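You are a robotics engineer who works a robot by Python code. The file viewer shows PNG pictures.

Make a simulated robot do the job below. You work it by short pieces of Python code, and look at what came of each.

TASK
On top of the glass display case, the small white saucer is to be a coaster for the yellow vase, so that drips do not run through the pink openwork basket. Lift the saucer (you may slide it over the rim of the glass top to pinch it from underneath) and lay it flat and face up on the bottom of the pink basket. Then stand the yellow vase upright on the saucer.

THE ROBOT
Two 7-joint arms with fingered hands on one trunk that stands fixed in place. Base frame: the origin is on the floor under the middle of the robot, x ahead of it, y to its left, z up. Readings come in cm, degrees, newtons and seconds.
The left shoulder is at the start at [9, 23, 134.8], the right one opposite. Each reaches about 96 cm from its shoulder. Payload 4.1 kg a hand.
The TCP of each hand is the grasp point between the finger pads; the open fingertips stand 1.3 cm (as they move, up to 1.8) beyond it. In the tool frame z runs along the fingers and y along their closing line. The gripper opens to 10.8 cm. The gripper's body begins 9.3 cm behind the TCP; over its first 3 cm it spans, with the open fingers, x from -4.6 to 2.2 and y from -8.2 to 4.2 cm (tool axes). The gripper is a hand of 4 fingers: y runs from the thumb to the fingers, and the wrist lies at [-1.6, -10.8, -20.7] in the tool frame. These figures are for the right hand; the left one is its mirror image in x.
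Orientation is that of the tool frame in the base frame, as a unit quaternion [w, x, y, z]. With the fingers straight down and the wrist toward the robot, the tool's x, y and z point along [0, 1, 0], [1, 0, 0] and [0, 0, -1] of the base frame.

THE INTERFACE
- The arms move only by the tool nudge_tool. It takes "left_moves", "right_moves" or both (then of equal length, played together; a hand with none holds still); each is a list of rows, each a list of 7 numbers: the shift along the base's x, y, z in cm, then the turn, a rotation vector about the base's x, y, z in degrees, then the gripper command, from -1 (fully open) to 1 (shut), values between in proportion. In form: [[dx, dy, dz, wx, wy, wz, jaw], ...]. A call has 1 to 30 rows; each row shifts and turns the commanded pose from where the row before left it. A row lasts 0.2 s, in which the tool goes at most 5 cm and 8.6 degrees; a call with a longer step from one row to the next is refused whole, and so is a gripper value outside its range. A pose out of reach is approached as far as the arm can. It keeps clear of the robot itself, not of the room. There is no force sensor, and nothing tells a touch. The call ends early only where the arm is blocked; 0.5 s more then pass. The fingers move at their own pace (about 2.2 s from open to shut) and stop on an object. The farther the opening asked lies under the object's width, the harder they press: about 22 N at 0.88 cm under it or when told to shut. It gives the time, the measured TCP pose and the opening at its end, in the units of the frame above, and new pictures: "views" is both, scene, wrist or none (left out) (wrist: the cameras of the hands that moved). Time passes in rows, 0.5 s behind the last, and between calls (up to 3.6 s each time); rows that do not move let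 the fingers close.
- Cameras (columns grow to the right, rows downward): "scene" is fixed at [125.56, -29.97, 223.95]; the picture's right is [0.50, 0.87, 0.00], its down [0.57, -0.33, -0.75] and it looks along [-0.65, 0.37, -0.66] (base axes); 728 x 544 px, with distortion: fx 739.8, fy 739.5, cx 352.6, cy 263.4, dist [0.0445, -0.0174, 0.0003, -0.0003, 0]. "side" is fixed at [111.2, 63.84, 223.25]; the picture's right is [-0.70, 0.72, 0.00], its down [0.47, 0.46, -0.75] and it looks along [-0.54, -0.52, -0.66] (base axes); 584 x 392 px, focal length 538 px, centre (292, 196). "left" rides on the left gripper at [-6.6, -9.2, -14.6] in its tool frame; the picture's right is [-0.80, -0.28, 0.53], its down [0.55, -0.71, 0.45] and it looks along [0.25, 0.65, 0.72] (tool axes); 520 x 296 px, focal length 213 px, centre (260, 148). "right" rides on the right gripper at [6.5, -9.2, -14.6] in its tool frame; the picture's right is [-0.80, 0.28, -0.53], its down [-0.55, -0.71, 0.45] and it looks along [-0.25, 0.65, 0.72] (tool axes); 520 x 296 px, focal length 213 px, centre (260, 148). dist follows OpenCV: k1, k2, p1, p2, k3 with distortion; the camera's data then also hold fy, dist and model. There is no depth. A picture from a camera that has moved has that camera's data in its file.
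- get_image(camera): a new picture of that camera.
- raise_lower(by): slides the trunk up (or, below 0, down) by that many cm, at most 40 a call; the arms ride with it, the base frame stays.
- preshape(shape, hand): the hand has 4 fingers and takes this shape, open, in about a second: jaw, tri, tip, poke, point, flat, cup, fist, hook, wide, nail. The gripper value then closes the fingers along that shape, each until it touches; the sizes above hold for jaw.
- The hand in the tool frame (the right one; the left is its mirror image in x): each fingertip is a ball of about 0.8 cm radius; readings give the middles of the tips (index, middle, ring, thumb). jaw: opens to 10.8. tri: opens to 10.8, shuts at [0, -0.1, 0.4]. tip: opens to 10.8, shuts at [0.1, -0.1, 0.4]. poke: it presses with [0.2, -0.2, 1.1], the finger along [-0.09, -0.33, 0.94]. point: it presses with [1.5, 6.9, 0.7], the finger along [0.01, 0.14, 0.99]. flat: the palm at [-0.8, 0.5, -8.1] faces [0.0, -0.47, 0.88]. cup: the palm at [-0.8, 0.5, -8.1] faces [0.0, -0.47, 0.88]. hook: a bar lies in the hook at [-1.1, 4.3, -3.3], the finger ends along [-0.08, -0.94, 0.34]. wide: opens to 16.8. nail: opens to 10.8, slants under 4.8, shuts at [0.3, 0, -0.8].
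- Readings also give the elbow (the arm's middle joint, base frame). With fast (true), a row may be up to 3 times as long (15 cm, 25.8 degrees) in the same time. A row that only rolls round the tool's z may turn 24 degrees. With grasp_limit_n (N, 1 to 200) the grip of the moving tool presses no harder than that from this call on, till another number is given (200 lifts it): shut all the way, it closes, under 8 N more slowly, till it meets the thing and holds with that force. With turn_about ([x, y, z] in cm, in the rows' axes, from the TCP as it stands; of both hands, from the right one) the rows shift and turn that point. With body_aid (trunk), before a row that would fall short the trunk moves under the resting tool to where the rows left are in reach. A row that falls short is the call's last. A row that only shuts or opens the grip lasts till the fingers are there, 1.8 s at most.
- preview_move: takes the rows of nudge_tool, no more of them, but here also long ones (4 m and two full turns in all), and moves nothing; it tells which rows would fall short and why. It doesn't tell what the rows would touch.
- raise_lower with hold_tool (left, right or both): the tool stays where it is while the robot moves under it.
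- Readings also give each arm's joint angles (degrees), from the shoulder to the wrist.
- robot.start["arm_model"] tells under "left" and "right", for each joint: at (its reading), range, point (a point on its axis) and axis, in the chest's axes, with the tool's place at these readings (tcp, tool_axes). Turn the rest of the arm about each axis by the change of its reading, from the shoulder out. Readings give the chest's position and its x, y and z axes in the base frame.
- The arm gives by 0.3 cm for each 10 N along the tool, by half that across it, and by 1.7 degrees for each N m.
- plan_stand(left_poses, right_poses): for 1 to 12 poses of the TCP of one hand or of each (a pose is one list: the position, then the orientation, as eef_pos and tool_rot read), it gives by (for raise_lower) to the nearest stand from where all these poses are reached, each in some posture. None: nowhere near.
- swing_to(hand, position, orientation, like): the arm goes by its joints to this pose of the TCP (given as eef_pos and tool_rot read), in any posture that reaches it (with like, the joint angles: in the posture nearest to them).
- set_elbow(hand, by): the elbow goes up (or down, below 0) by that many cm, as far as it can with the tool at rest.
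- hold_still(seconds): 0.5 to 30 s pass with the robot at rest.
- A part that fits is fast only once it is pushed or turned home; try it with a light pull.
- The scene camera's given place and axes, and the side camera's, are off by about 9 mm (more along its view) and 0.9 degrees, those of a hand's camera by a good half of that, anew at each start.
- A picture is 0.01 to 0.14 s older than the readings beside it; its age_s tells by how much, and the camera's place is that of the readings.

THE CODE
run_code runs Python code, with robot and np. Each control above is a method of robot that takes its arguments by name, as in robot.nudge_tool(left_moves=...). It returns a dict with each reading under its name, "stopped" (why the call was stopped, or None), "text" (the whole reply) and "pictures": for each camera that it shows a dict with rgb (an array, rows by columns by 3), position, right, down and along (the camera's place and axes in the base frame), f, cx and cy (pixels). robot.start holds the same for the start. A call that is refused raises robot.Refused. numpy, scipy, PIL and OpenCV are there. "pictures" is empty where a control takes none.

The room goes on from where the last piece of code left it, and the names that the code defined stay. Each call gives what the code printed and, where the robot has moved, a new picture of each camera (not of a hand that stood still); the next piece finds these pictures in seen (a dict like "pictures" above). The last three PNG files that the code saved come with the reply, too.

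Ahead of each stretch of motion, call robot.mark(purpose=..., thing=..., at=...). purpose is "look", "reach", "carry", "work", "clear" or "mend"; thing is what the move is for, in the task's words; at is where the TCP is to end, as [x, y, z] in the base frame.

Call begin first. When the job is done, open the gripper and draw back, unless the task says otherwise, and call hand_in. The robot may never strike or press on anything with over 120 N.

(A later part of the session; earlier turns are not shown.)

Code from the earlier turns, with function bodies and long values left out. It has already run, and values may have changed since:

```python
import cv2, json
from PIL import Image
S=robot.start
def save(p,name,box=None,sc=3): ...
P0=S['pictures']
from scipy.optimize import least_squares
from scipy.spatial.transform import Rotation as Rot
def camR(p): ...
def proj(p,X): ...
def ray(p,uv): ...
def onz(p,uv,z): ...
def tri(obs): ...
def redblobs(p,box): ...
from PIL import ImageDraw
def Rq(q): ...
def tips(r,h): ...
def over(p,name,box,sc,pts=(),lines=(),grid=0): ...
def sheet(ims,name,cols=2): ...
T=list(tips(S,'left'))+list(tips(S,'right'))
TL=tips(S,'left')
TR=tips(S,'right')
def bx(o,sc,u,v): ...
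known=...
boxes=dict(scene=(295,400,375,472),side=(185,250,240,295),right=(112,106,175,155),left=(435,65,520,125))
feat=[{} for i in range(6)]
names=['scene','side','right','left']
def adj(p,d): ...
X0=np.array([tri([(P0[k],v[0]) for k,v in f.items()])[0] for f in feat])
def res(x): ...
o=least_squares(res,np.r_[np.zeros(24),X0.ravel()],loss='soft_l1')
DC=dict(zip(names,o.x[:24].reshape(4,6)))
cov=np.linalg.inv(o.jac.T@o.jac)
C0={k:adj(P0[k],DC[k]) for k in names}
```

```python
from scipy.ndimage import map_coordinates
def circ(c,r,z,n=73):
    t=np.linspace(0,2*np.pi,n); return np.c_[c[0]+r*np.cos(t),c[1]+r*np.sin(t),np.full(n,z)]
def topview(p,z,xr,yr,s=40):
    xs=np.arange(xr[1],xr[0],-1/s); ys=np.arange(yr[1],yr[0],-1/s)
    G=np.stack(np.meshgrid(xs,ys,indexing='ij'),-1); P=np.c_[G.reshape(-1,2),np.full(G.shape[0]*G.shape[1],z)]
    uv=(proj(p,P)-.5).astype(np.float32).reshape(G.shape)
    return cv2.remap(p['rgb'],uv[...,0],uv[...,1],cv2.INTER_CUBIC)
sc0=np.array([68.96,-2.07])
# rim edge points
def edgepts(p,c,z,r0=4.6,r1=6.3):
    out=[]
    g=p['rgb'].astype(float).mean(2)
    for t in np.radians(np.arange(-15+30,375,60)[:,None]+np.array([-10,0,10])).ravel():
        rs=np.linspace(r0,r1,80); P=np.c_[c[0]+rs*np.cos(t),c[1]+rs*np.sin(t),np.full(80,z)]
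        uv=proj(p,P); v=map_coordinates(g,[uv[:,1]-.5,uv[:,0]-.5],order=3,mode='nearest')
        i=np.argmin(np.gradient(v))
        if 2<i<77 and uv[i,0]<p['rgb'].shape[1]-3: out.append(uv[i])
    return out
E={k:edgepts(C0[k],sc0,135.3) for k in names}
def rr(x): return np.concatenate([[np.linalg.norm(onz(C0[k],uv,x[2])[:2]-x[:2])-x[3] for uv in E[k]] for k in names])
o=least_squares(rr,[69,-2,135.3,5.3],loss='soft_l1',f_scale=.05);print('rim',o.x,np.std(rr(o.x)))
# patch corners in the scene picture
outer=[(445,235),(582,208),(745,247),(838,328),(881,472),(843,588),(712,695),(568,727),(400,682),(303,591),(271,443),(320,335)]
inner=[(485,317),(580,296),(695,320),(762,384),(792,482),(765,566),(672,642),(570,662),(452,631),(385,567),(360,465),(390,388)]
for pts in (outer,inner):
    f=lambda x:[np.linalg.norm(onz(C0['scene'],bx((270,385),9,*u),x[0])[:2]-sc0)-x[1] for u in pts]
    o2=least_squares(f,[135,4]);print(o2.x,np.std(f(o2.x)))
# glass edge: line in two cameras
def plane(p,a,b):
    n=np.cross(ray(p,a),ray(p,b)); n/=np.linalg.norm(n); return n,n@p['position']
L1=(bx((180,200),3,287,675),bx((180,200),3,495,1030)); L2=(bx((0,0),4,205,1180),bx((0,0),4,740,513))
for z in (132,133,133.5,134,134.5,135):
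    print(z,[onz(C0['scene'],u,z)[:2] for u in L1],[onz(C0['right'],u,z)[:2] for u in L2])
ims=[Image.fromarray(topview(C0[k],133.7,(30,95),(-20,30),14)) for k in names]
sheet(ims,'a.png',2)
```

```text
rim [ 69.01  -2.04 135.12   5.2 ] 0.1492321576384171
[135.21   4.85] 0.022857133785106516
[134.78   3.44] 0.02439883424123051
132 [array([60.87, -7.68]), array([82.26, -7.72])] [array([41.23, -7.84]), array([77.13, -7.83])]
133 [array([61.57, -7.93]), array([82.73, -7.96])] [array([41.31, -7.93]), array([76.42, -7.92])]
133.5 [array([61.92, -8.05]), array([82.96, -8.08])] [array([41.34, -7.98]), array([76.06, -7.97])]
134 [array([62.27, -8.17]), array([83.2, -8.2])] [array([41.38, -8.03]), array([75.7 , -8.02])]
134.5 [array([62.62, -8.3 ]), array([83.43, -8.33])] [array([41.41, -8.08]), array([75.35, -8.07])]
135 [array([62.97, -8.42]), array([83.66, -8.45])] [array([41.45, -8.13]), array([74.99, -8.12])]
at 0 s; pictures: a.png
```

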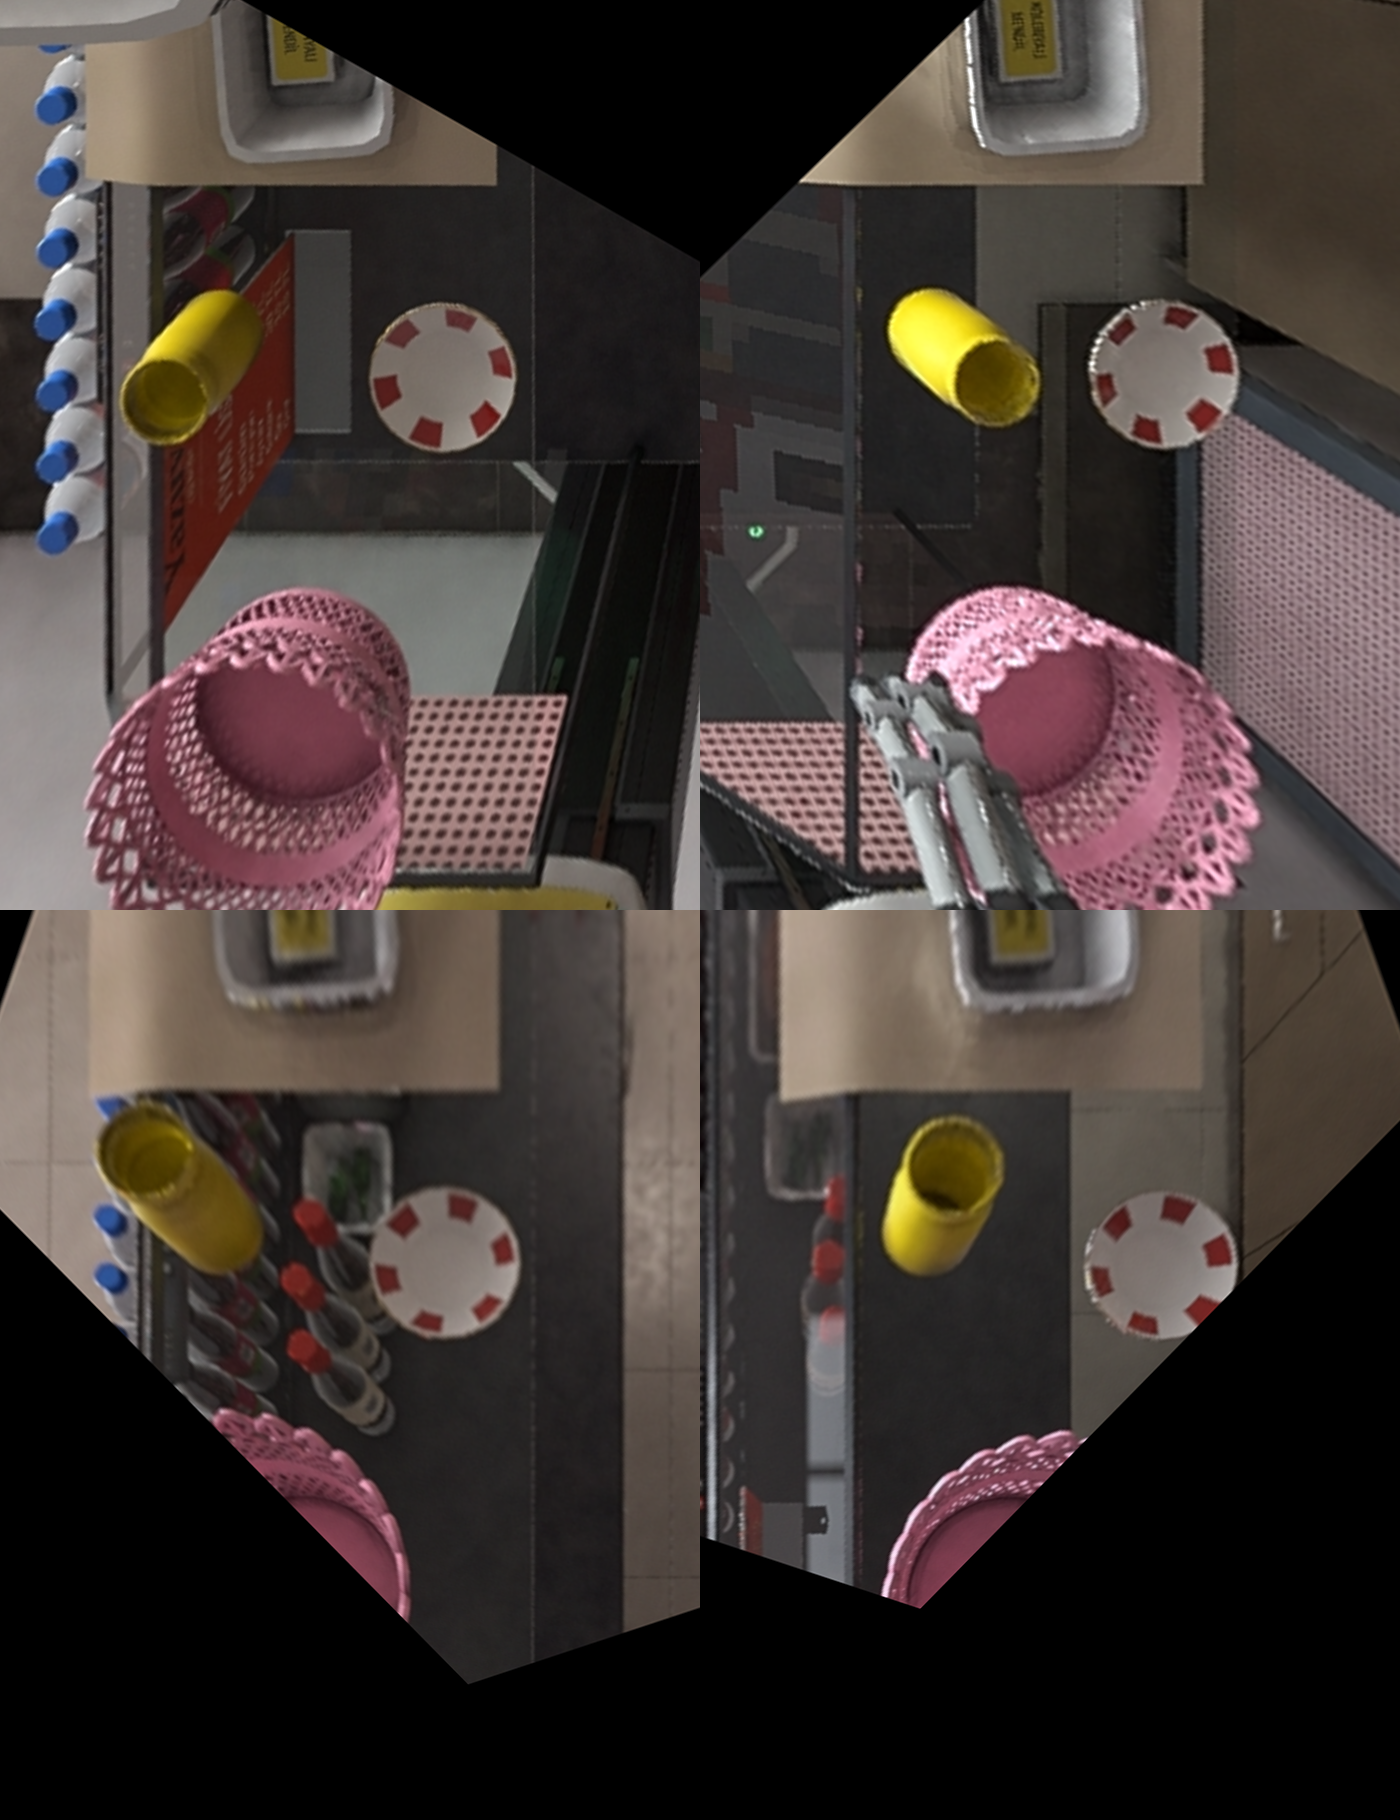

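```python
save(P0['scene'],'a.png',(250,225,390,355),9)
save(P0['side'],'b.png',(265,175,375,275),10)
save(P0['scene'],'c.png',(405,350,475,435),12)
```

```text
at 0 s; pictures: a.png, b.png, c.png
```

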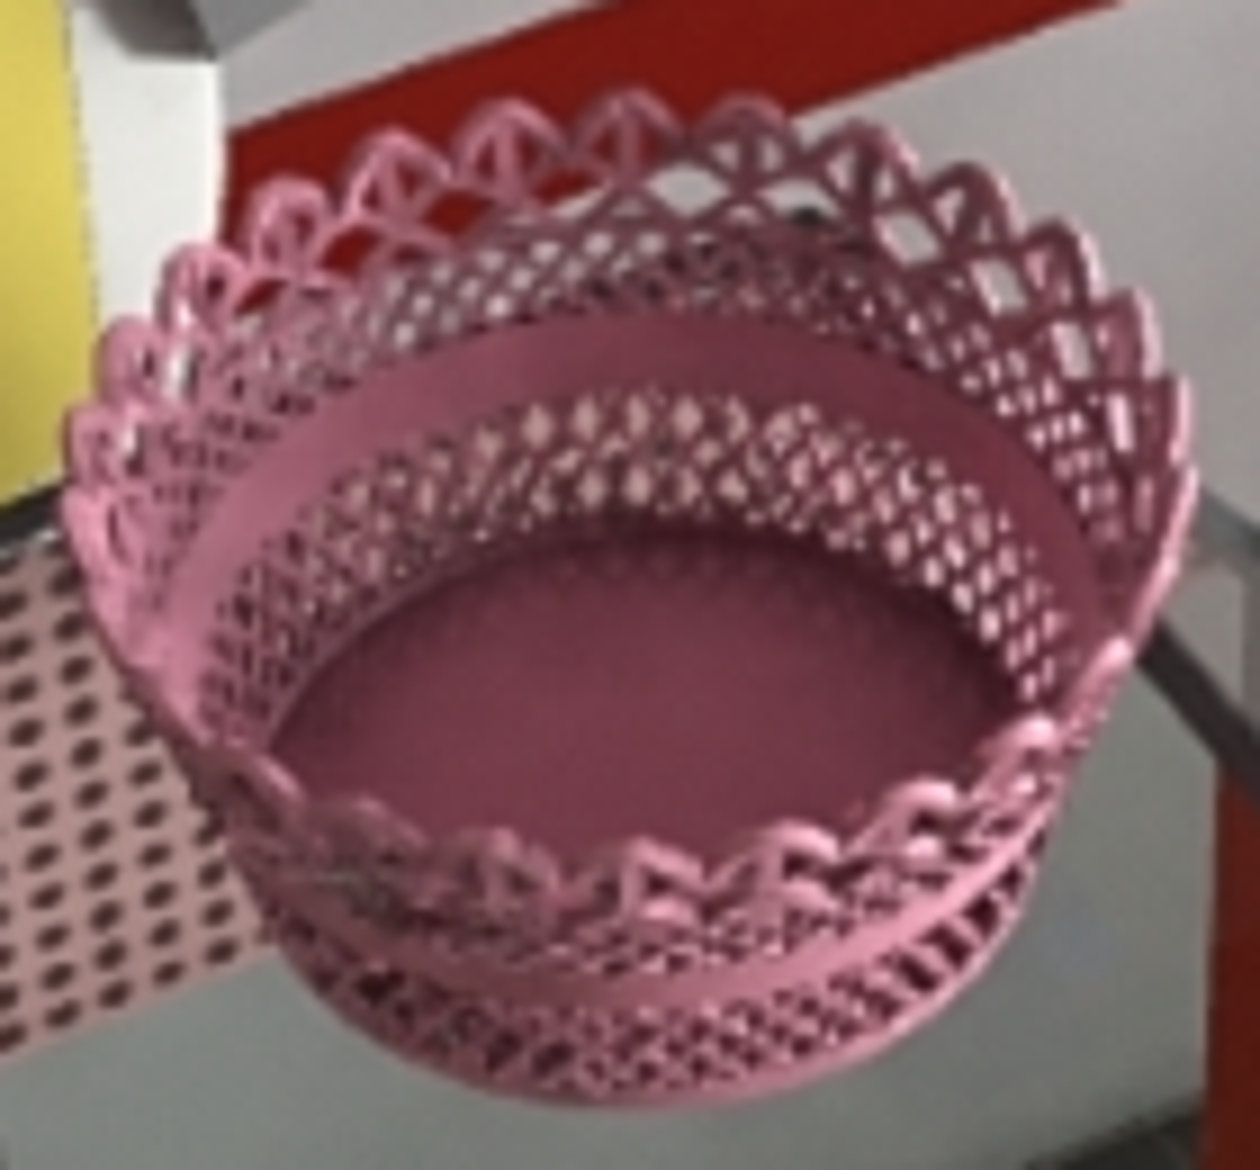

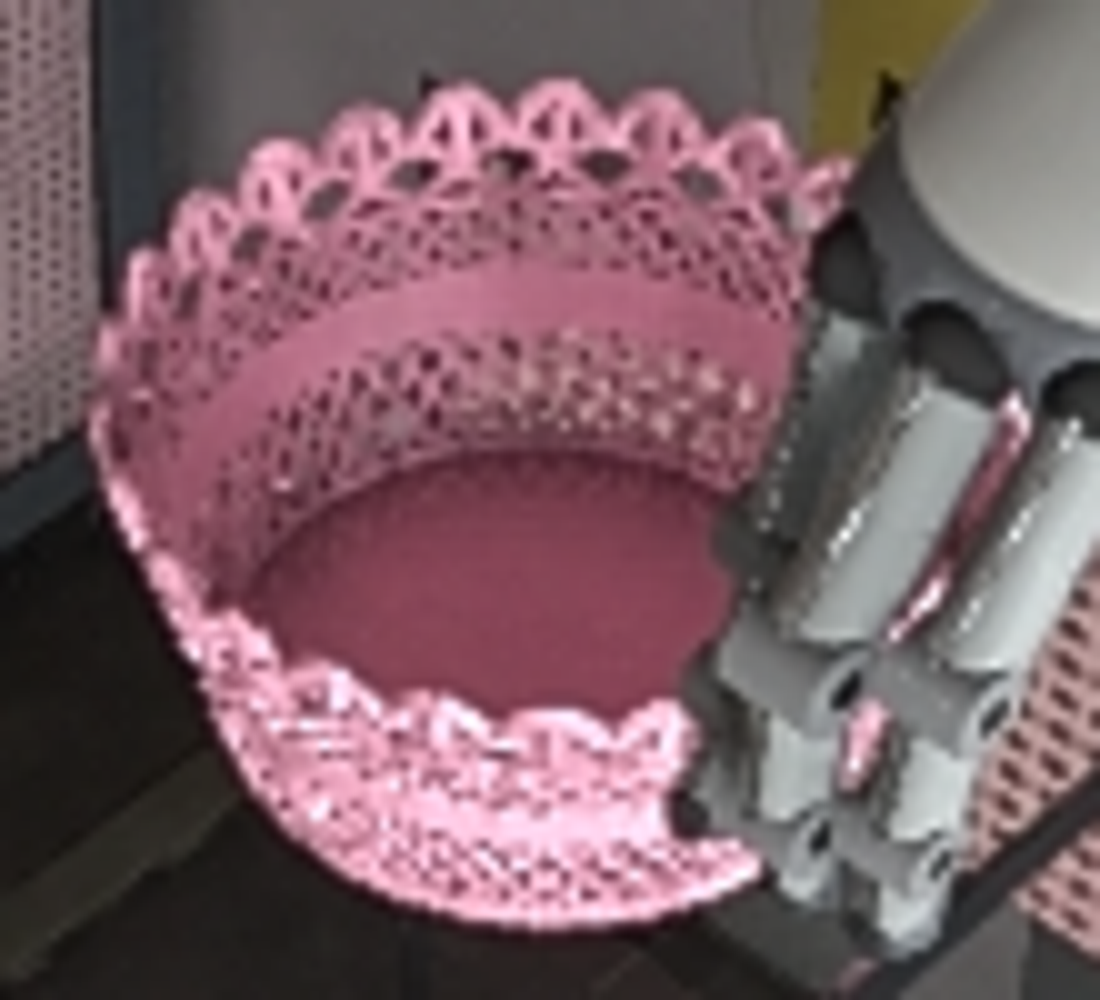

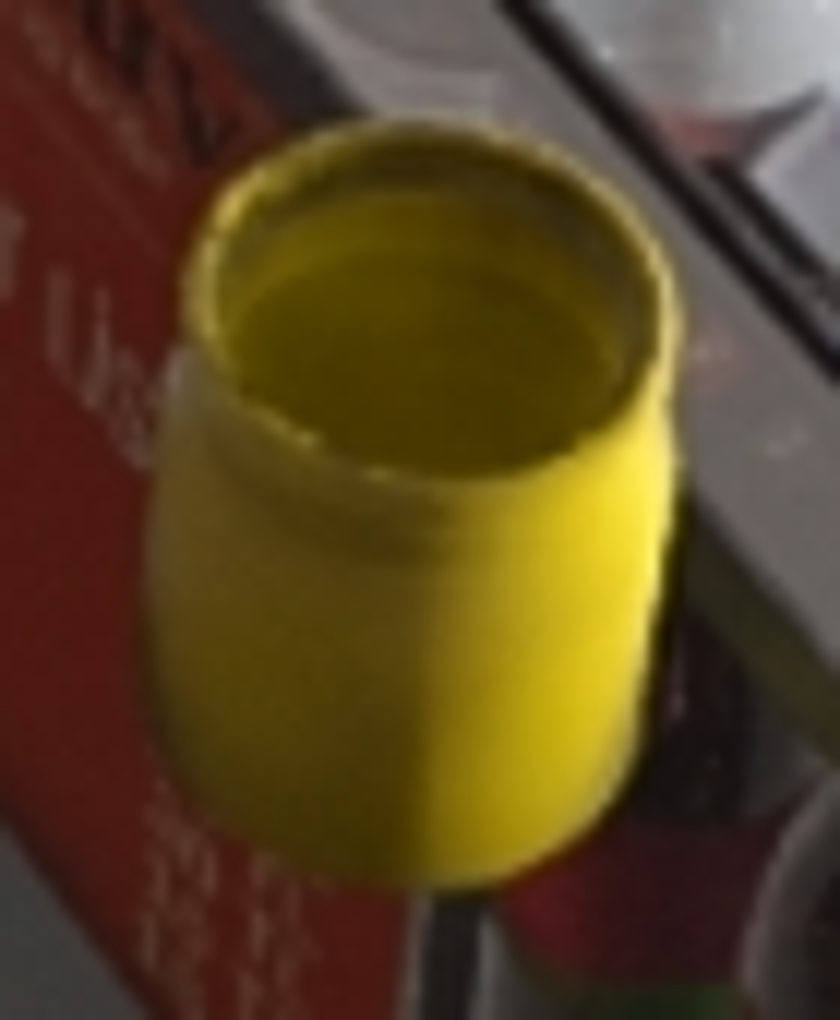

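```python
def fitc(obs,x0):
    f=lambda x:np.array([np.linalg.norm(onz(p,uv,x[2])[:2]-x[:2])-x[3] for p,uv in obs])
    o=least_squares(f,x0); return o.x,np.std(f(o.x))
sA=lambda L:[(C0['scene'],bx((250,225),9,*u)) for u in L]
sB=lambda L:[(C0['side'],bx((265,175),10,*u)) for u in L]
sR=lambda L:[(C0['right'],bx((0,0),4,*u)) for u in L]
sL=lambda L:[(C0['left'],bx((260,0),4,*u)) for u in L]
print('top',fitc(sA([(75,412),(115,322),(185,248),(283,183),(390,135),(505,103),(630,92),(748,98),(868,123),(978,165),(1070,225),(1140,292),(1183,382),(1120,648),(1035,722),(928,788),(795,832),(648,845),(500,832),(362,800),(245,750)])+sB([(105,325),(138,255),(198,195),(275,143),(365,108),(462,87),(562,80),(662,90),(757,120),(665,705),(550,712),(430,695),(320,665),(225,612)]),[45,8,143,10]))
print('floor',fitc(sA([(275,745),(330,660),(430,590),(540,548),(650,535),(780,550),(900,595),(1000,690)])+sB([(245,590),(320,510),(420,465),(540,450),(650,465),(730,500)])+sR([(0,638),(70,660),(120,720),(130,780),(110,850)])+sL([(1035,830),(950,870),(900,950),(905,1040),(960,1130)]),[45,8,134,7]))
print('band top',fitc(sA([(170,600),(230,490),(330,405),(480,335),(650,312),(820,335),(970,410),(1070,520)])+sB([(190,430),(280,345),(400,285),(530,260),(680,275),(780,320)]),[45,8,139,8]))
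print('bottom outer',fitc(sA([(290,960),(380,1045),(500,1095),(620,1110),(780,1088),(900,1030),(1000,940)])+sB([(270,820),(350,885),(450,922),(560,932),(680,915),(750,885)]),[45,8,134,7]))
sV=lambda L:[(C0['scene'],bx((405,350),12,*u)) for u in L]
sW=lambda L:[(C0['side'],bx((170,235),9,*u)) for u in L]
print('vase top',fitc(sV([(185,290),(230,190),(320,135),(420,118),(540,145),(640,220),(682,320),(640,420),(540,480),(430,490),(300,455),(210,380)])+sW([(592,600),(630,525),(730,482),(820,510),(868,590),(830,670),(720,708),(630,680)])+sL([(378,490),(400,445),(460,425),(515,440),(530,480),(500,525),(440,538),(395,522)]),[71.6,14,141.7,3]))
print('vase bottom',fitc(sV([(200,815),(290,870),(400,890),(500,875),(590,815)])+sW([(620,870),(680,915),(740,928),(810,910),(865,860)])+sL([(420,595),(470,617),(520,600),(545,570)])+sR([(250,330),(320,356),(375,335)]),[71.6,14,134,3]))
```

```text
top (array([ 45.91,   8.12, 143.47,   9.98]), np.float64(0.08781471435041172))
floor (array([ 45.85,   8.1 , 134.44,   7.18]), np.float64(0.06480825599151989))
band top (array([ 45.69,   8.04, 139.08,   8.43]), np.float64(0.11163884693018852))
bottom outer (array([ 45.77,   8.18, 133.87,   7.45]), np.float64(0.09515733541538576))
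vase top (array([ 71.66,  13.92, 141.81,   2.89]), np.float64(0.059274344066705884))
vase bottom (array([ 71.68,  13.91, 134.32,   2.97]), np.float64(0.05935504590208441))
at 0 s; pictures: none, as the robot has not moved
```

```python
Rd=np.array([[0,1,0],[1,0,0],[0,0,-1.]])
def Rz(a): return Rot.from_euler('z',a,degrees=True).as_matrix()
def quat(R):
    q=Rot.from_matrix(R).as_quat(); return [q[3],q[0],q[1],q[2]]
def longrows(p0,R0,way,jaw=-1):
    rows=[]
    for p,R in way:
        rows.append(list(np.array(p)-p0)+list(np.degrees(Rot.from_matrix(R@R0.T).as_rotvec()))+[jaw]); p0=np.array(p,float);R0=R
    return [[float(a) for a in r] for r in rows]
pr=np.array(S['right_eef_pos']);Rr=Rq(S['right_tool_rot']);pl=np.array(S['left_eef_pos']);Rl=Rq(S['left_tool_rot'])
for y1,y2 in((0,0),(20,20),(20,45),(40,40),(30,60)):
    w=[((69,-1.3,143),Rz(y1)@Rd),((69,-1.3,135.2),Rz(y1)@Rd),((69,-1.3,148),Rz(y1)@Rd),((45.8,8.9,148),Rz(y2)@Rd),((45.8,8.9,135.6),Rz(y2)@Rd),((45.8,8.9,150),Rz(y2)@Rd)]
    r=robot.preview_move(right_moves=longrows(pr,Rr,w)); print(y1,y2,r['text'])
print({k:v for k,v in r.items() if k!='text'})
for y1,y2 in((0,0),(-20,-20),(-20,-40)):
    w=[((71.7,13.9,147),Rz(y1)@Rd),((71.7,13.9,138.5),Rz(y1)@Rd),((71.7,13.9,151),Rz(y1)@Rd),((45.8,8.1,151),Rz(y2)@Rd),((45.8,8.1,139),Rz(y2)@Rd),((45.8,8.1,152),Rz(y2)@Rd)]
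    r=robot.preview_move(left_moves=longrows(pl,Rl,w)); print(y1,y2,r['text'])
```

```text
0 0 every row is in reach
right fingertips at the last pose, as now bent (base frame): [[51.7, 9.8, 149.6], [51.8, 7.9, 149.6], [51.8, 6.1, 150.0], [39.5, 8.2, 149.8]]
20 20 every row is in reach
right fingertips at the last pose, as now bent (base frame): [[51.0, 11.8, 149.6], [51.8, 10.1, 149.6], [52.4, 8.4, 150.0], [40.1, 6.1, 149.8]]
20 45 every row is in reach
right fingertips at the last pose, as now bent (base frame): [[49.3, 13.8, 149.6], [50.7, 12.6, 149.6], [52.0, 11.3, 150.0], [41.8, 4.1, 149.8]]
40 40 every row is in reach
right fingertips at the last pose, as now bent (base frame): [[49.7, 13.5, 149.6], [51.0, 12.1, 149.6], [52.2, 10.7, 150.0], [41.4, 4.4, 149.8]]
30 60 every row is in reach
right fingertips at the last pose, as now bent (base frame): [[47.9, 14.6, 149.6], [49.6, 13.7, 149.6], [51.1, 12.8, 150.0], [43.2, 3.2, 149.8]]
{'stopped': None, 'every row is in reach': '', 'right fingertips at the last pose, as now bent (base frame)': [[47.9, 14.6, 149.6], [49.6, 13.7, 149.6], [51.1, 12.8, 150.0], [43.2, 3.2, 149.8]], 'pictures': {}}
0 0 every row is in reach
left fingertips at the last pose, as now bent (base frame): [[51.8, 7.2, 151.7], [51.8, 9.1, 151.7], [51.9, 10.9, 152.1], [39.6, 8.8, 151.9]]
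-20 -20 every row is in reach
left fingertips at the last pose, as now bent (base frame): [[51.1, 5.2, 151.7], [51.8, 7.0, 151.7], [52.5, 8.6, 152.1], [40.2, 10.9, 151.9]]
-20 -40 every row is in reach
left fingertips at the last pose, as now bent (base frame): [[49.8, 3.5, 151.7], [51.0, 5.0, 151.7], [52.2, 6.3, 152.1], [41.5, 12.6, 151.9]]
at 0 s; pictures: scene, side
```

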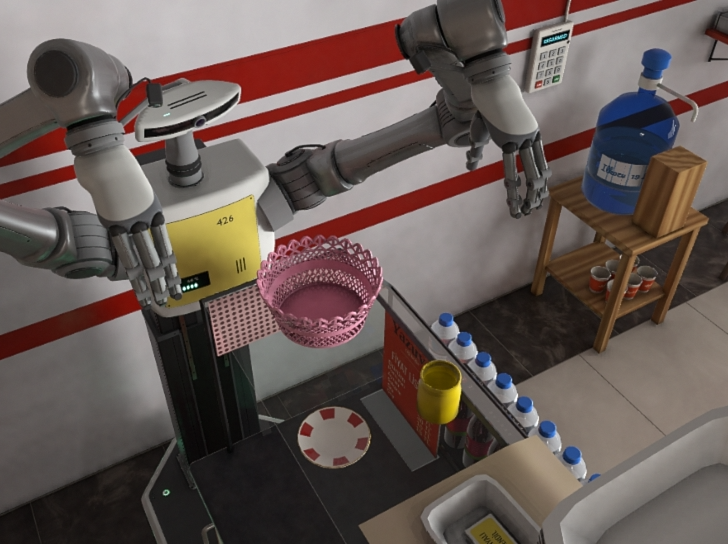

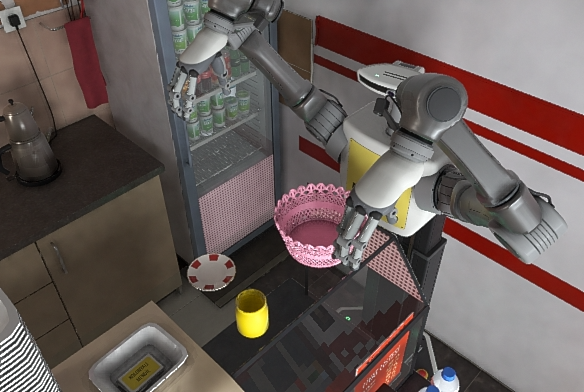

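```python
from scipy.interpolate import CubicSpline, PchipInterpolator
st=dict(S)
def upd(r):
    global st
    st={**st,**{k:v for k,v in r.items() if k not in('pictures','text')}}
    return r
def path(h,pts,R1=None,j0=-1,j1=None,n=None,vmax=3.5,rotspan=(0,1),jspan=(0,1),p0=None,R0=None):
    p0=np.array(st[h+'_eef_pos']) if p0 is None else np.array(p0); R0=Rq(st[h+'_tool_rot']) if R0 is None else R0
    P=np.array([p0]+[np.array(p,float) for p in pts]); d=np.r_[0,np.cumsum(np.linalg.norm(np.diff(P,axis=0),axis=1))]
    f=PchipInterpolator(d/d[-1],P)
    rv=np.degrees(Rot.from_matrix(R1@R0.T).as_rotvec()) if R1 is not None else np.zeros(3)
    if n is None: n=int(np.ceil(max(d[-1]*1.5/vmax,np.linalg.norm(rv)*1.5/7/(rotspan[1]-rotspan[0]),2)))
    t=np.linspace(0,1,n+1); s=3*t**2-2*t**3
    Q=f(s); u=np.clip((s-rotspan[0])/(rotspan[1]-rotspan[0]),0,1); w=np.clip((s-jspan[0])/(jspan[1]-jspan[0]),0,1)
    if j1 is None: j1=j0
    return [[float(a) for a in list(Q[i+1]-Q[i])+list(rv*(u[i+1]-u[i]))+[j0+(j1-j0)*w[i+1]]] for i in range(n)]
def show(h):
    print(h,'t',st['t'],'pos',st[h+'_eef_pos'],'rot',st[h+'_tool_rot'],'open',st[h+'_opening'],'stopped',st['stopped'])
    print(' tips tool',st[h+'_fingertips']);print(' tips base',tips(st,h).round(2).tolist());print(' joints',st[h+'_joint angles'],'elbow',st[h+'_elbow'],'chest',st['chest position'])
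sc0=np.array([68.98,-2.06])
R1=Rz(20)@Rd
hov=np.r_[sc0,141.0]+R1@np.array([0.8,0,0])
robot.mark(purpose='reach',thing='small white saucer',at=[float(hov[0]),float(hov[1]),135.2])
upd(robot.preshape(shape='wide',hand='right'));show('right')
rows=path('right',[hov+[-3,-3,7],hov],R1,j0=-1,j1=-0.5,vmax=4,jspan=(0,.8))
print(len(rows))
r=upd(robot.nudge_tool(right_moves=rows,views='both'));show('right')
```

```text
right t 0.9 pos [53.26, -18.29, 163.02] rot [-0.001, 0.708, 0.706, 0.0] open 16.49 stopped None
 tips tool [[0.89, 9.05, -1.6], [-1.01, 9.17, -1.84], [-2.83, 8.86, -1.91], [-1.0, -8.94, -1.6]]
 tips base [[62.31, -17.43, 164.61], [62.43, -19.33, 164.85], [62.11, -21.15, 164.91], [44.32, -19.27, 164.63]]
 joints [142.6, 67.0, -83.5, 92.6, 110.0, -97.0, 57.5] elbow [24.56, -42.19, 164.29] chest [0.51, 0.12, 131.85]
13
right t 4.8 pos [68.47, -1.32, 140.99] rot [0.003, 0.574, 0.819, 0.0] open 12.44 stopped None
 tips tool [[0.92, 7.02, -0.14], [-1.01, 7.14, -0.11], [-2.69, 7.18, -0.41], [-0.87, -7.0, -0.27]]
 tips base [[74.75, 1.94, 141.15], [75.53, 0.17, 141.13], [76.13, -1.4, 141.44], [62.19, -4.53, 141.24]]
 joints [120.5, 48.7, -87.0, 94.5, 94.7, -66.4, 54.9] elbow [38.34, -34.28, 156.81] chest [0.47, 0.2, 131.86]
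at 5 s; pictures: scene, right, side
```

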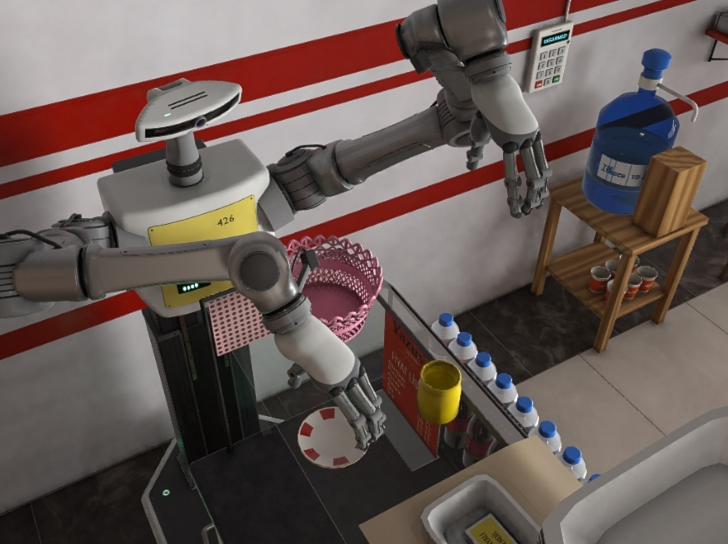

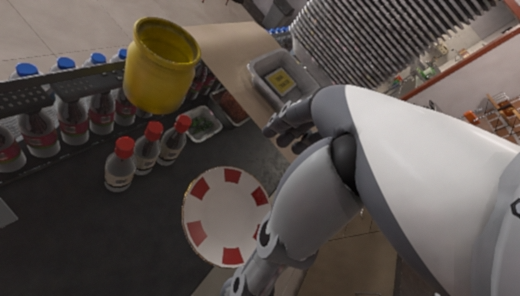

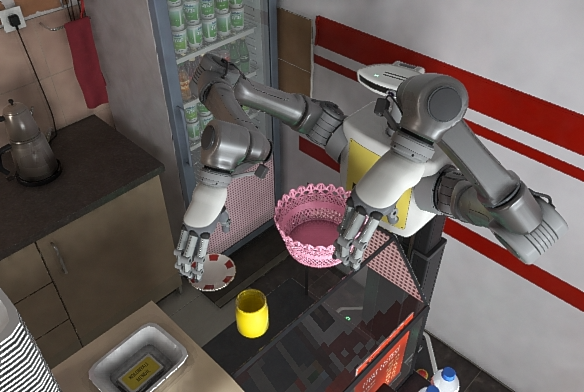

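```python
P1=dict(seen);S1=dict(st)
C1={k:adj(P1[k],DC[k]) for k in P1}
print(list(P1))
T=list(tips(st,'right'))
L=[circ(sc0,5.25,135.3),circ((71.67,13.92),2.9,141.8),circ((71.67,13.92),2.97,134.3),np.array([[55,-8.1,133.87],[85,-8.1,133.87]])]
over(C1['right'],'a.png',(100,0,360,296),4.5,T,L)
sheet([over(C1['scene'],None,(270,345,410,485),6,T,L),over(C1['side'],None,(160,195,265,300),8,T,L)],'b.png')
print(redblobs(P1['right'],(182,165,275,270)))
print([onz(C1['right'],c+.5,135.0) for c,a in redblobs(P1['right'],(182,165,275,270))])
```

```text
['scene', 'right', 'left', 'side']
[(array([231.62, 175.18]), np.int32(194)), (array([199.66, 188.63]), np.int32(240)), (array([259.37, 196.61]), np.int32(179)), (array([196.21, 231.94]), np.int32(281)), (array([255.05, 234.57]), np.int32(21)), (array([231.6 , 256.14]), np.int32(301))]
[array([ 72.2 ,   0.73, 135.  ]), array([ 68.19,   1.87, 135.  ]), array([ 73.21,  -3.37, 135.  ]), array([ 65.19,  -1.02, 135.  ]), array([ 69.55,  -5.68, 135.  ]), array([ 66.19,  -5.07, 135.  ])]
at 5 s; pictures: a.png, b.png
```

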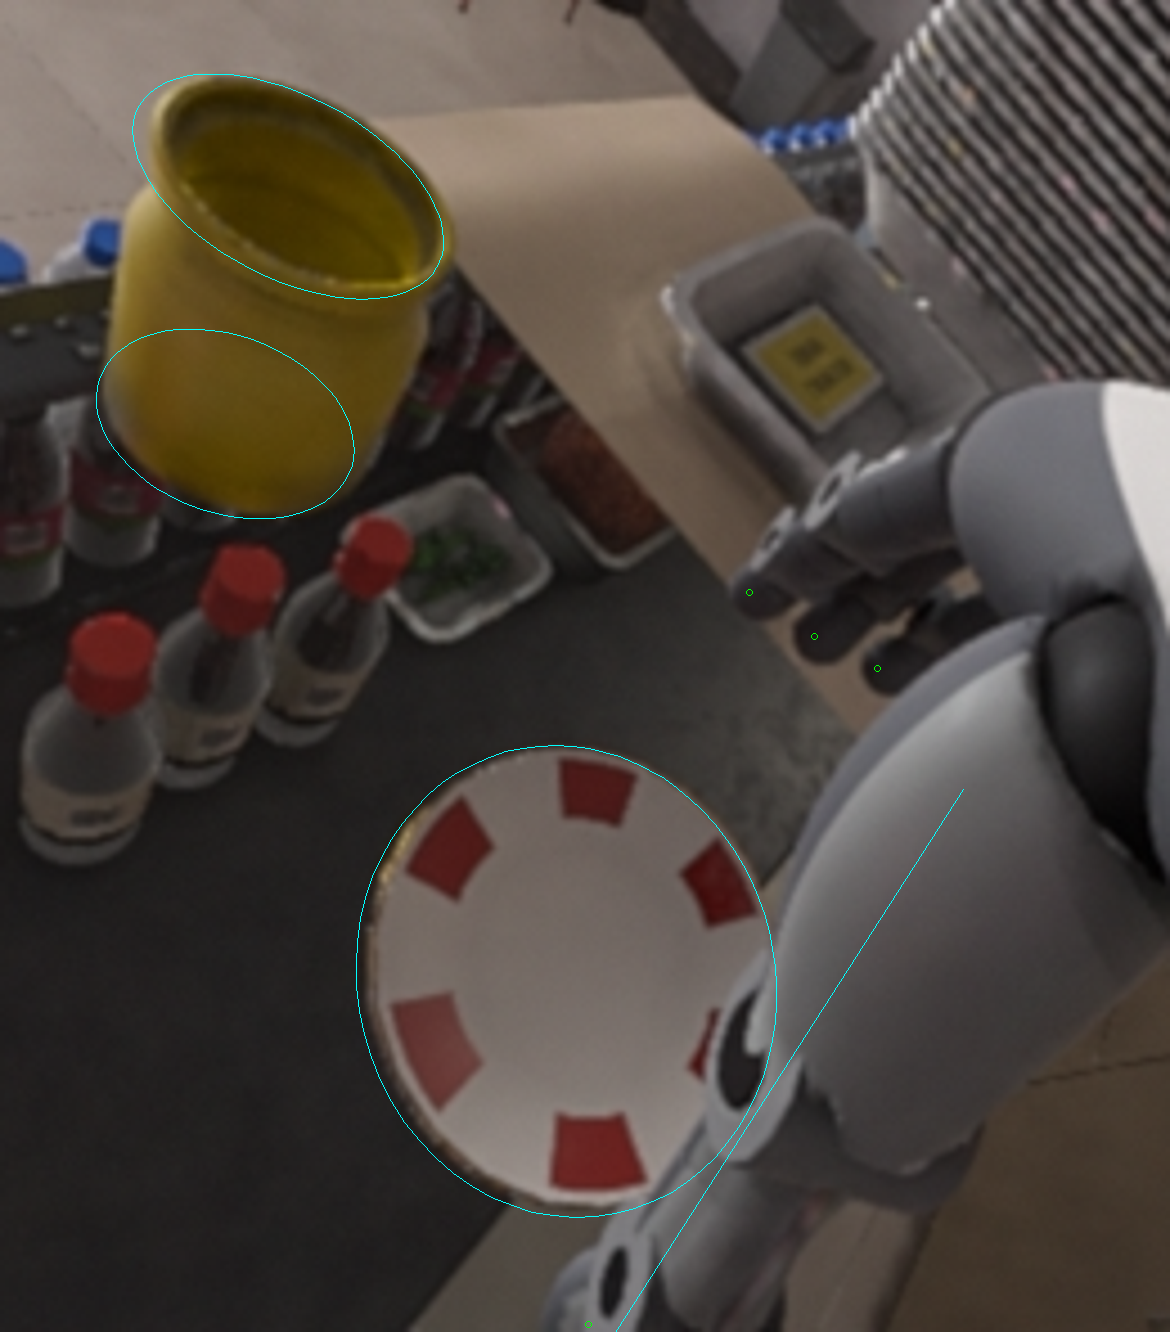

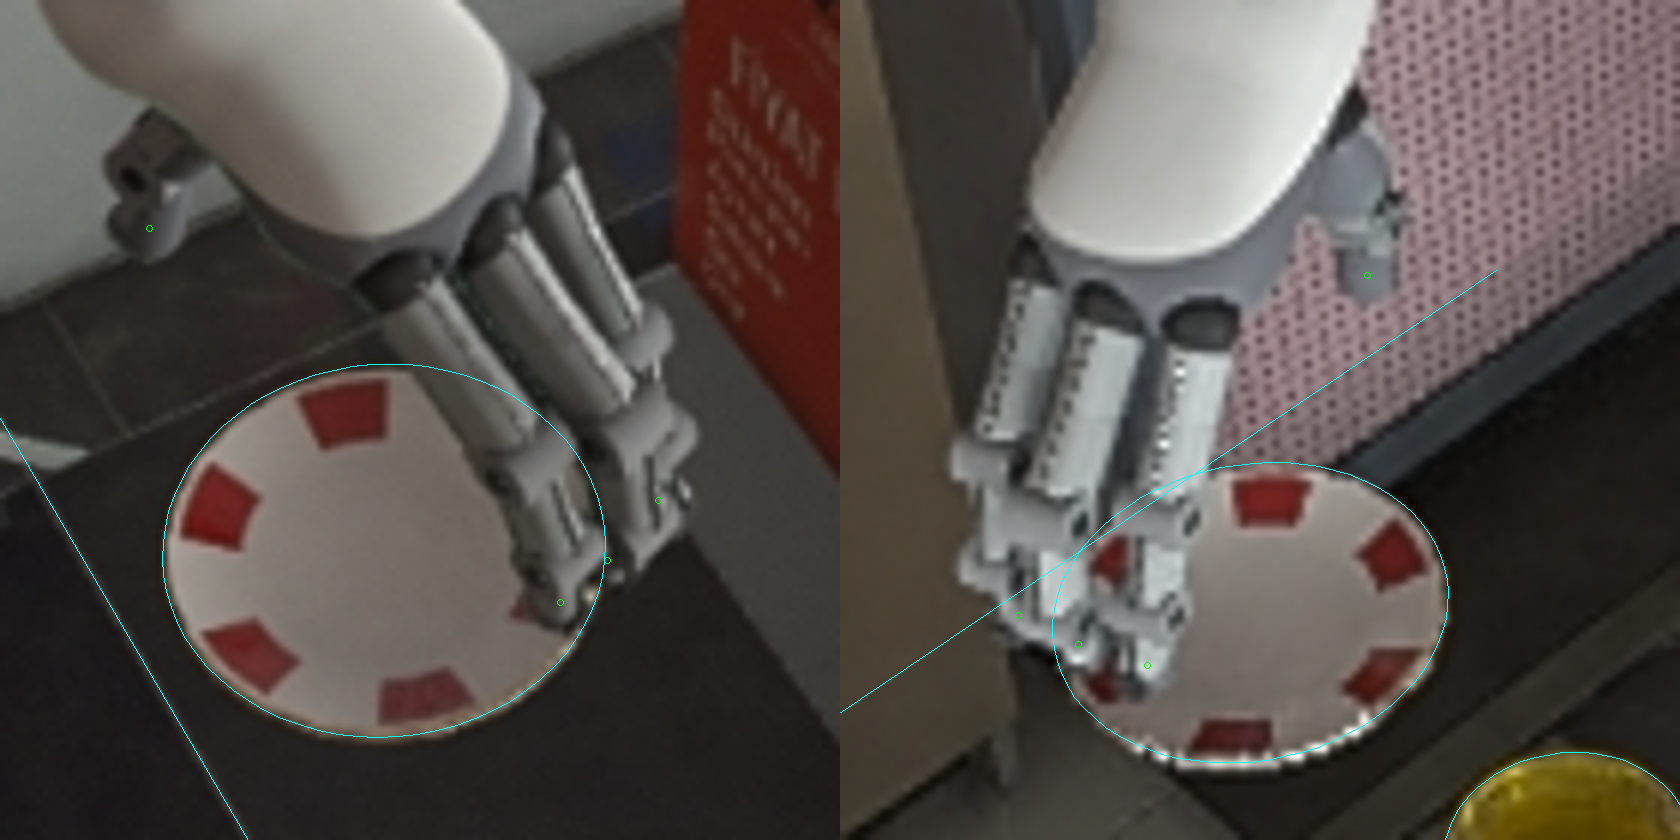

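```python
TR1=tips(S1,'right')
known2=known+[('right1',TR1[0],bx((100,0),4.5,760,592),1.2),('right1',TR1[1],bx((100,0),4.5,822,636),1.2),('right1',TR1[2],bx((100,0),4.5,888,668),1.2),
('scene',TR1[3],bx((270,345),6,147,226),1.2),('side',TR1[3],bx((160,195),8,1367-840,277),1),('side',TR1[0],bx((160,195),8,1145-840,668),1.2)]
feat2=[dict(f) for f in feat]
B=[c+.5 for c,a in redblobs(P1['right'],(182,165,275,270))]
for i,b in ((1,0),(2,1),(3,3),(4,5)): feat2[i]['right1']=(B[b],.5)
feat2[11]['right1']=(bx((100,0),4.5,817,367),.7)
feat2[12]['right1']=(bx((100,0),4.5,113,648),1.2)
feat2[13]['right1']=(bx((100,0),4.5,247,575),1.2)
PP={**P0,'right1':P1['right']}
X0=np.array([tri([(PP[k],v[0]) for k,v in f.items()])[0] for f in feat2])
def res2(x):
    D=x[:24].reshape(4,6);E_=x[24:36].reshape(2,6);X=x[36:].reshape(-1,3);C={k:adj(P0[k],D[i]) for i,k in enumerate(names)};r=[]
    C['right']=adj(P0['right'],D[2]+E_[0]);C['right1']=adj(PP['right1'],D[2]+E_[1])
    r+=list((E_/np.array([.04]*3+[.08]*3)).ravel())
    for i,k in enumerate(names):
        s=1 if i<2 else .55
        r+=list(D[i]/(s*np.array([.5,.5,.8,.6,.6,.6])))
    for k,P,uv,s in known2: r+=list((proj(C[k],P)[0]-uv)/s)
    for f,P in zip(feat2,X):
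        for k,(uv,s) in f.items(): r+=list((proj(C[k],P)[0]-uv)/s)
    return np.array(r)
o=least_squares(res2,np.r_[np.zeros(36),X0.ravel()],loss='soft_l1')
DC=dict(zip(names,o.x[:24].reshape(4,6)));print(DC);X=o.x[36:].reshape(-1,3);print(X,X[:6].mean(0));print(res2(o.x))
C0={k:adj(P0[k],DC[k]) for k in names};C1={k:adj(P1[k],DC[k]) for k in P1}
sQ=lambda L:[(C1['right'],bx((100,0),4.5,*u)) for u in L]
print('floor',fitc(sA([(275,745),(330,660),(430,590),(540,548),(650,535),(780,550),(900,595),(1000,690)])+sB([(245,590),(320,510),(420,465),(540,450),(650,465),(730,500)])+sR([(0,638),(70,660),(120,720),(130,780),(110,850)])+sL([(1035,830),(950,870),(900,950),(905,1040),(960,1130)]),[45,8,134,7]))
print('bottom outer',fitc(sA([(290,960),(380,1045),(500,1095),(620,1110),(780,1088),(900,1030),(1000,940)])+sB([(270,820),(350,885),(450,922),(560,932),(680,915),(750,885)]),[45,8,134,7]))
print('vase top',fitc(sV([(185,290),(230,190),(320,135),(420,118),(540,145),(640,220),(682,320),(640,420),(540,480),(430,490),(300,455),(210,380)])+sW([(592,600),(630,525),(730,482),(820,510),(868,590),(830,670),(720,708),(630,680)])+sL([(378,490),(400,445),(460,425),(515,440),(530,480),(500,525),(440,538),(395,522)]),[71.6,14,141.7,3]))
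E={k:edgepts(C0[k],X[:6].mean(0),135.3) for k in names}
o=least_squares(rr,[69,-2,135.3,5.3],loss='soft_l1',f_scale=.05);print('rim',o.x)
for z in (133,133.5,134,134.5):
    print(z,[onz(C0['scene'],u,z)[:2] for u in L1],[onz(C0['right'],u,z)[:2] for u in L2])
```

```text
{'scene': array([-0.42, -0.02,  0.48,  0.14,  0.56,  0.03]), 'side': array([-0.15,  0.  ,  0.31, -0.13,  0.19, -0.08]), 'right': array([ 0.53,  0.08,  0.23, -0.4 , -0.13,  0.22]), 'left': array([ 0.03,  0.08, -0.46, -0.16, -0.11, -0.27])}
[[ 72.98  -3.19 135.08]
 [ 71.97   0.84 135.08]
 [ 68.     1.98 135.07]
 [ 65.04  -0.89 135.05]
 [ 66.03  -4.92 135.06]
 [ 69.98  -6.04 135.05]
 [ 71.67  13.92 141.8 ]
 [ 82.06  -5.48 134.2 ]
 [ 82.2   24.35 133.08]
 [105.56  -5.34 133.79]
 [105.6   24.22 132.69]
 [ 93.19   7.78 135.46]
 [ 74.08  19.26 110.48]
 [ 80.92  19.55 110.96]] [ 69.    -2.04 135.07]
[ 0.9  -0.07  0.09 -0.36 -0.88 -0.14 -0.64  0.11 -0.05  0.15  0.7   0.28 -0.84 -0.04  0.6   0.24  0.94  0.05 -0.29  0.01  0.39 -0.22  0.32 -0.13
  1.93  0.3   0.52 -1.21 -0.4   0.67  0.1   0.29 -1.04 -0.49 -0.33 -0.82 -0.48 -0.15 -0.13 -0.3  -0.12 -0.1  -0.15 -0.62 -0.17  0.23  0.01 -0.1
 -0.66  0.22  0.21  0.37 -0.18 -0.41  0.39  0.2   0.78  0.21  0.5  -0.4   0.5   0.58  0.37  0.4  -0.42 -0.22 -0.4  -0.8  -0.52 -0.12  0.07 -0.07
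 -0.58  0.01  0.13  0.39  0.08 -0.2   0.34 -0.24 -0.32 -0.13  0.41  0.24  0.32  0.07 -0.32 -0.14 -0.08 -0.32 -0.56 -0.03  0.23  0.05 -0.26  0.29
 -0.1   0.09  0.16 -0.01 -0.17  0.25 -0.22  0.05  0.19 -0.42 -0.16  0.06  0.38 -0.06 -0.17  0.14  0.06  0.1   0.28 -0.01 -0.03 -0.02  0.21  0.09
  0.23 -0.13 -0.04  0.2   0.17  0.01  0.63  0.17 -0.08 -0.24  0.22 -0.19  0.49  0.31 -0.03 -0.68 -0.04  0.19  0.57  0.28 -0.28  0.22 -0.38  0.38
  0.48 -0.32 -0.02 -1.21 -0.17  0.34 -0.71  0.54 -1.8  -0.09 -0.99 -0.6   0.09 -0.1   0.07  0.11 -0.18  0.21 -0.16 -0.25  0.66  0.07  0.23 -0.09
 -0.53 -0.36 -0.05 -0.52 -0.06  0.13  0.04  0.5   0.05 -0.54 -0.18 -0.24 -0.33  0.74]
floor (array([ 45.9 ,   8.14, 134.5 ,   7.16]), np.float64(0.06677497767736437))
bottom outer (array([ 45.83,   8.2 , 133.91,   7.44]), np.float64(0.09381610154810688))
vase top (array([ 71.69,  13.93, 141.87,   2.89]), np.float64(0.05880518501977716))
rim [ 69.02  -1.98 135.15   5.19]
133 [array([61.58, -7.87]), array([82.72, -7.91])] [array([41.33, -7.82]), array([76.4 , -7.81])]
133.5 [array([61.93, -8.  ]), array([82.95, -8.03])] [array([41.36, -7.86]), array([76.05, -7.86])]
134 [array([62.28, -8.12]), array([83.19, -8.15])] [array([41.4 , -7.91]), array([75.69, -7.91])]
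134.5 [array([62.63, -8.24]), array([83.42, -8.28])] [array([41.43, -7.96]), array([75.33, -7.96])]
at 5 s; pictures: none, as the robot has not moved
```

```python
sc0=np.array([69.02,-2.03])
Rg=Rz(20)@Rd@Rot.from_euler('xy',[-0.8,1.5],degrees=True).as_matrix()
g=np.r_[sc0,135.35]-Rg@np.array([-0.87,0.03,0]); g[2]=135.35
print(g)
robot.mark(purpose='reach',thing='small white saucer',at=[float(a) for a in g])
rows=path('right',[g],Rg,j0=-0.5,j1=-0.45,n=6)
rows+=[[0,0,0,0,0,0,-0.45]]
r=upd(robot.nudge_tool(right_moves=rows));show('right')
assert abs(st['right_eef_pos'][2]-g[2])<0.25 and not st['stopped']
r=upd(robot.nudge_tool(right_moves=[[0,0,0,0,0,0,1]],grasp_limit_n=8,views='both'));show('right')
```

```text
[ 68.69  -1.22 135.35]
right t 6.3 pos [68.66, -1.37, 135.37] rot [-0.006, 0.573, 0.819, 0.013] open 12.15 stopped None
 tips tool [[0.78, 6.98, 0.02], [-1.01, 6.92, 0.05], [-2.74, 7.0, -0.34], [-0.79, -6.78, -0.22]]
 tips base [[74.95, 1.75, 135.47], [75.51, 0.05, 135.39], [76.17, -1.55, 135.74], [62.56, -4.44, 135.47]]
 joints [116.1, 50.1, -89.2, 100.7, 88.5, -60.8, 60.9] elbow [39.13, -35.88, 154.64] chest [0.49, 0.21, 131.9]
right t 7.8 pos [68.64, -1.37, 135.39] rot [-0.006, 0.573, 0.819, 0.013] open 9.96 stopped None
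 tips tool [[0.96, 5.77, 0.52], [-0.97, 5.19, 0.45], [-2.71, 5.17, 0.02], [-0.72, -5.86, 0.21]]
 tips base [[73.73, 1.52, 134.98], [73.85, -0.49, 134.99], [74.43, -2.14, 135.38], [63.38, -4.05, 135.08]]
 joints [116.1, 50.1, -89.2, 100.6, 88.5, -60.8, 60.9] elbow [39.13, -35.88, 154.64] chest [0.5, 0.21, 131.9]
at 8 s; pictures: scene, right, side
```

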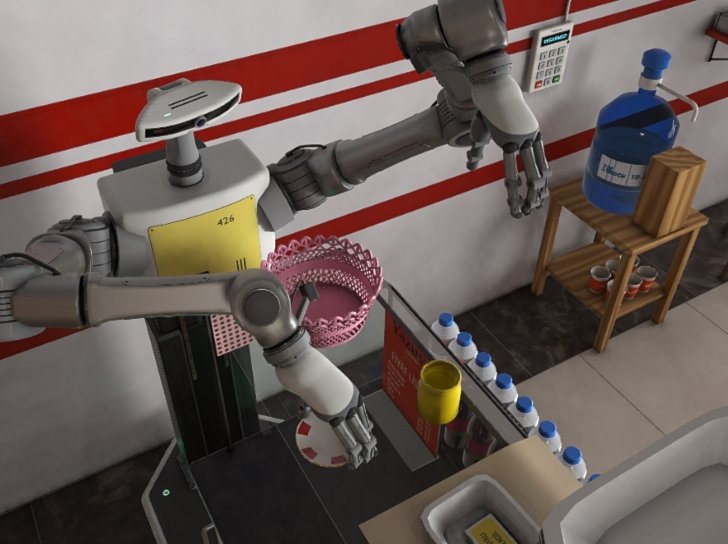

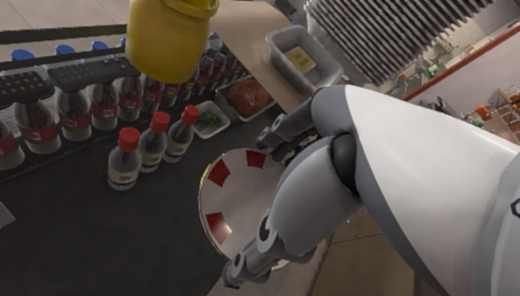

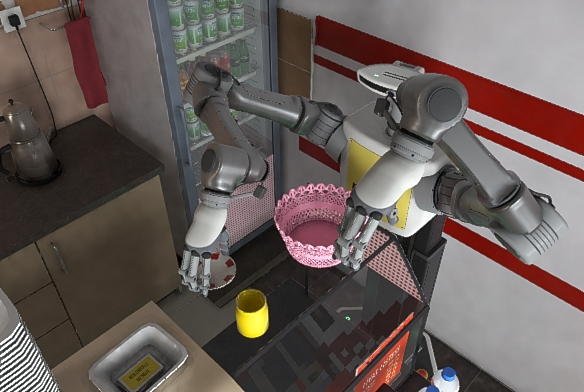

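```python
P2=dict(seen);S2=dict(st)
C2={k:adj(P2[k],DC[k]) for k in P2}
T=list(tips(st,'right'))
L=[circ(sc0,5.25,135.3)]
over(C2['right'],'a.png',(170,100,350,296),6,T,L)
sheet([over(C2['scene'],None,(280,375,390,485),8,T,L),over(C2['side'],None,(165,225,245,305),11,T,L)],'b.png')
```

```text
at 8 s; pictures: a.png, b.png
```

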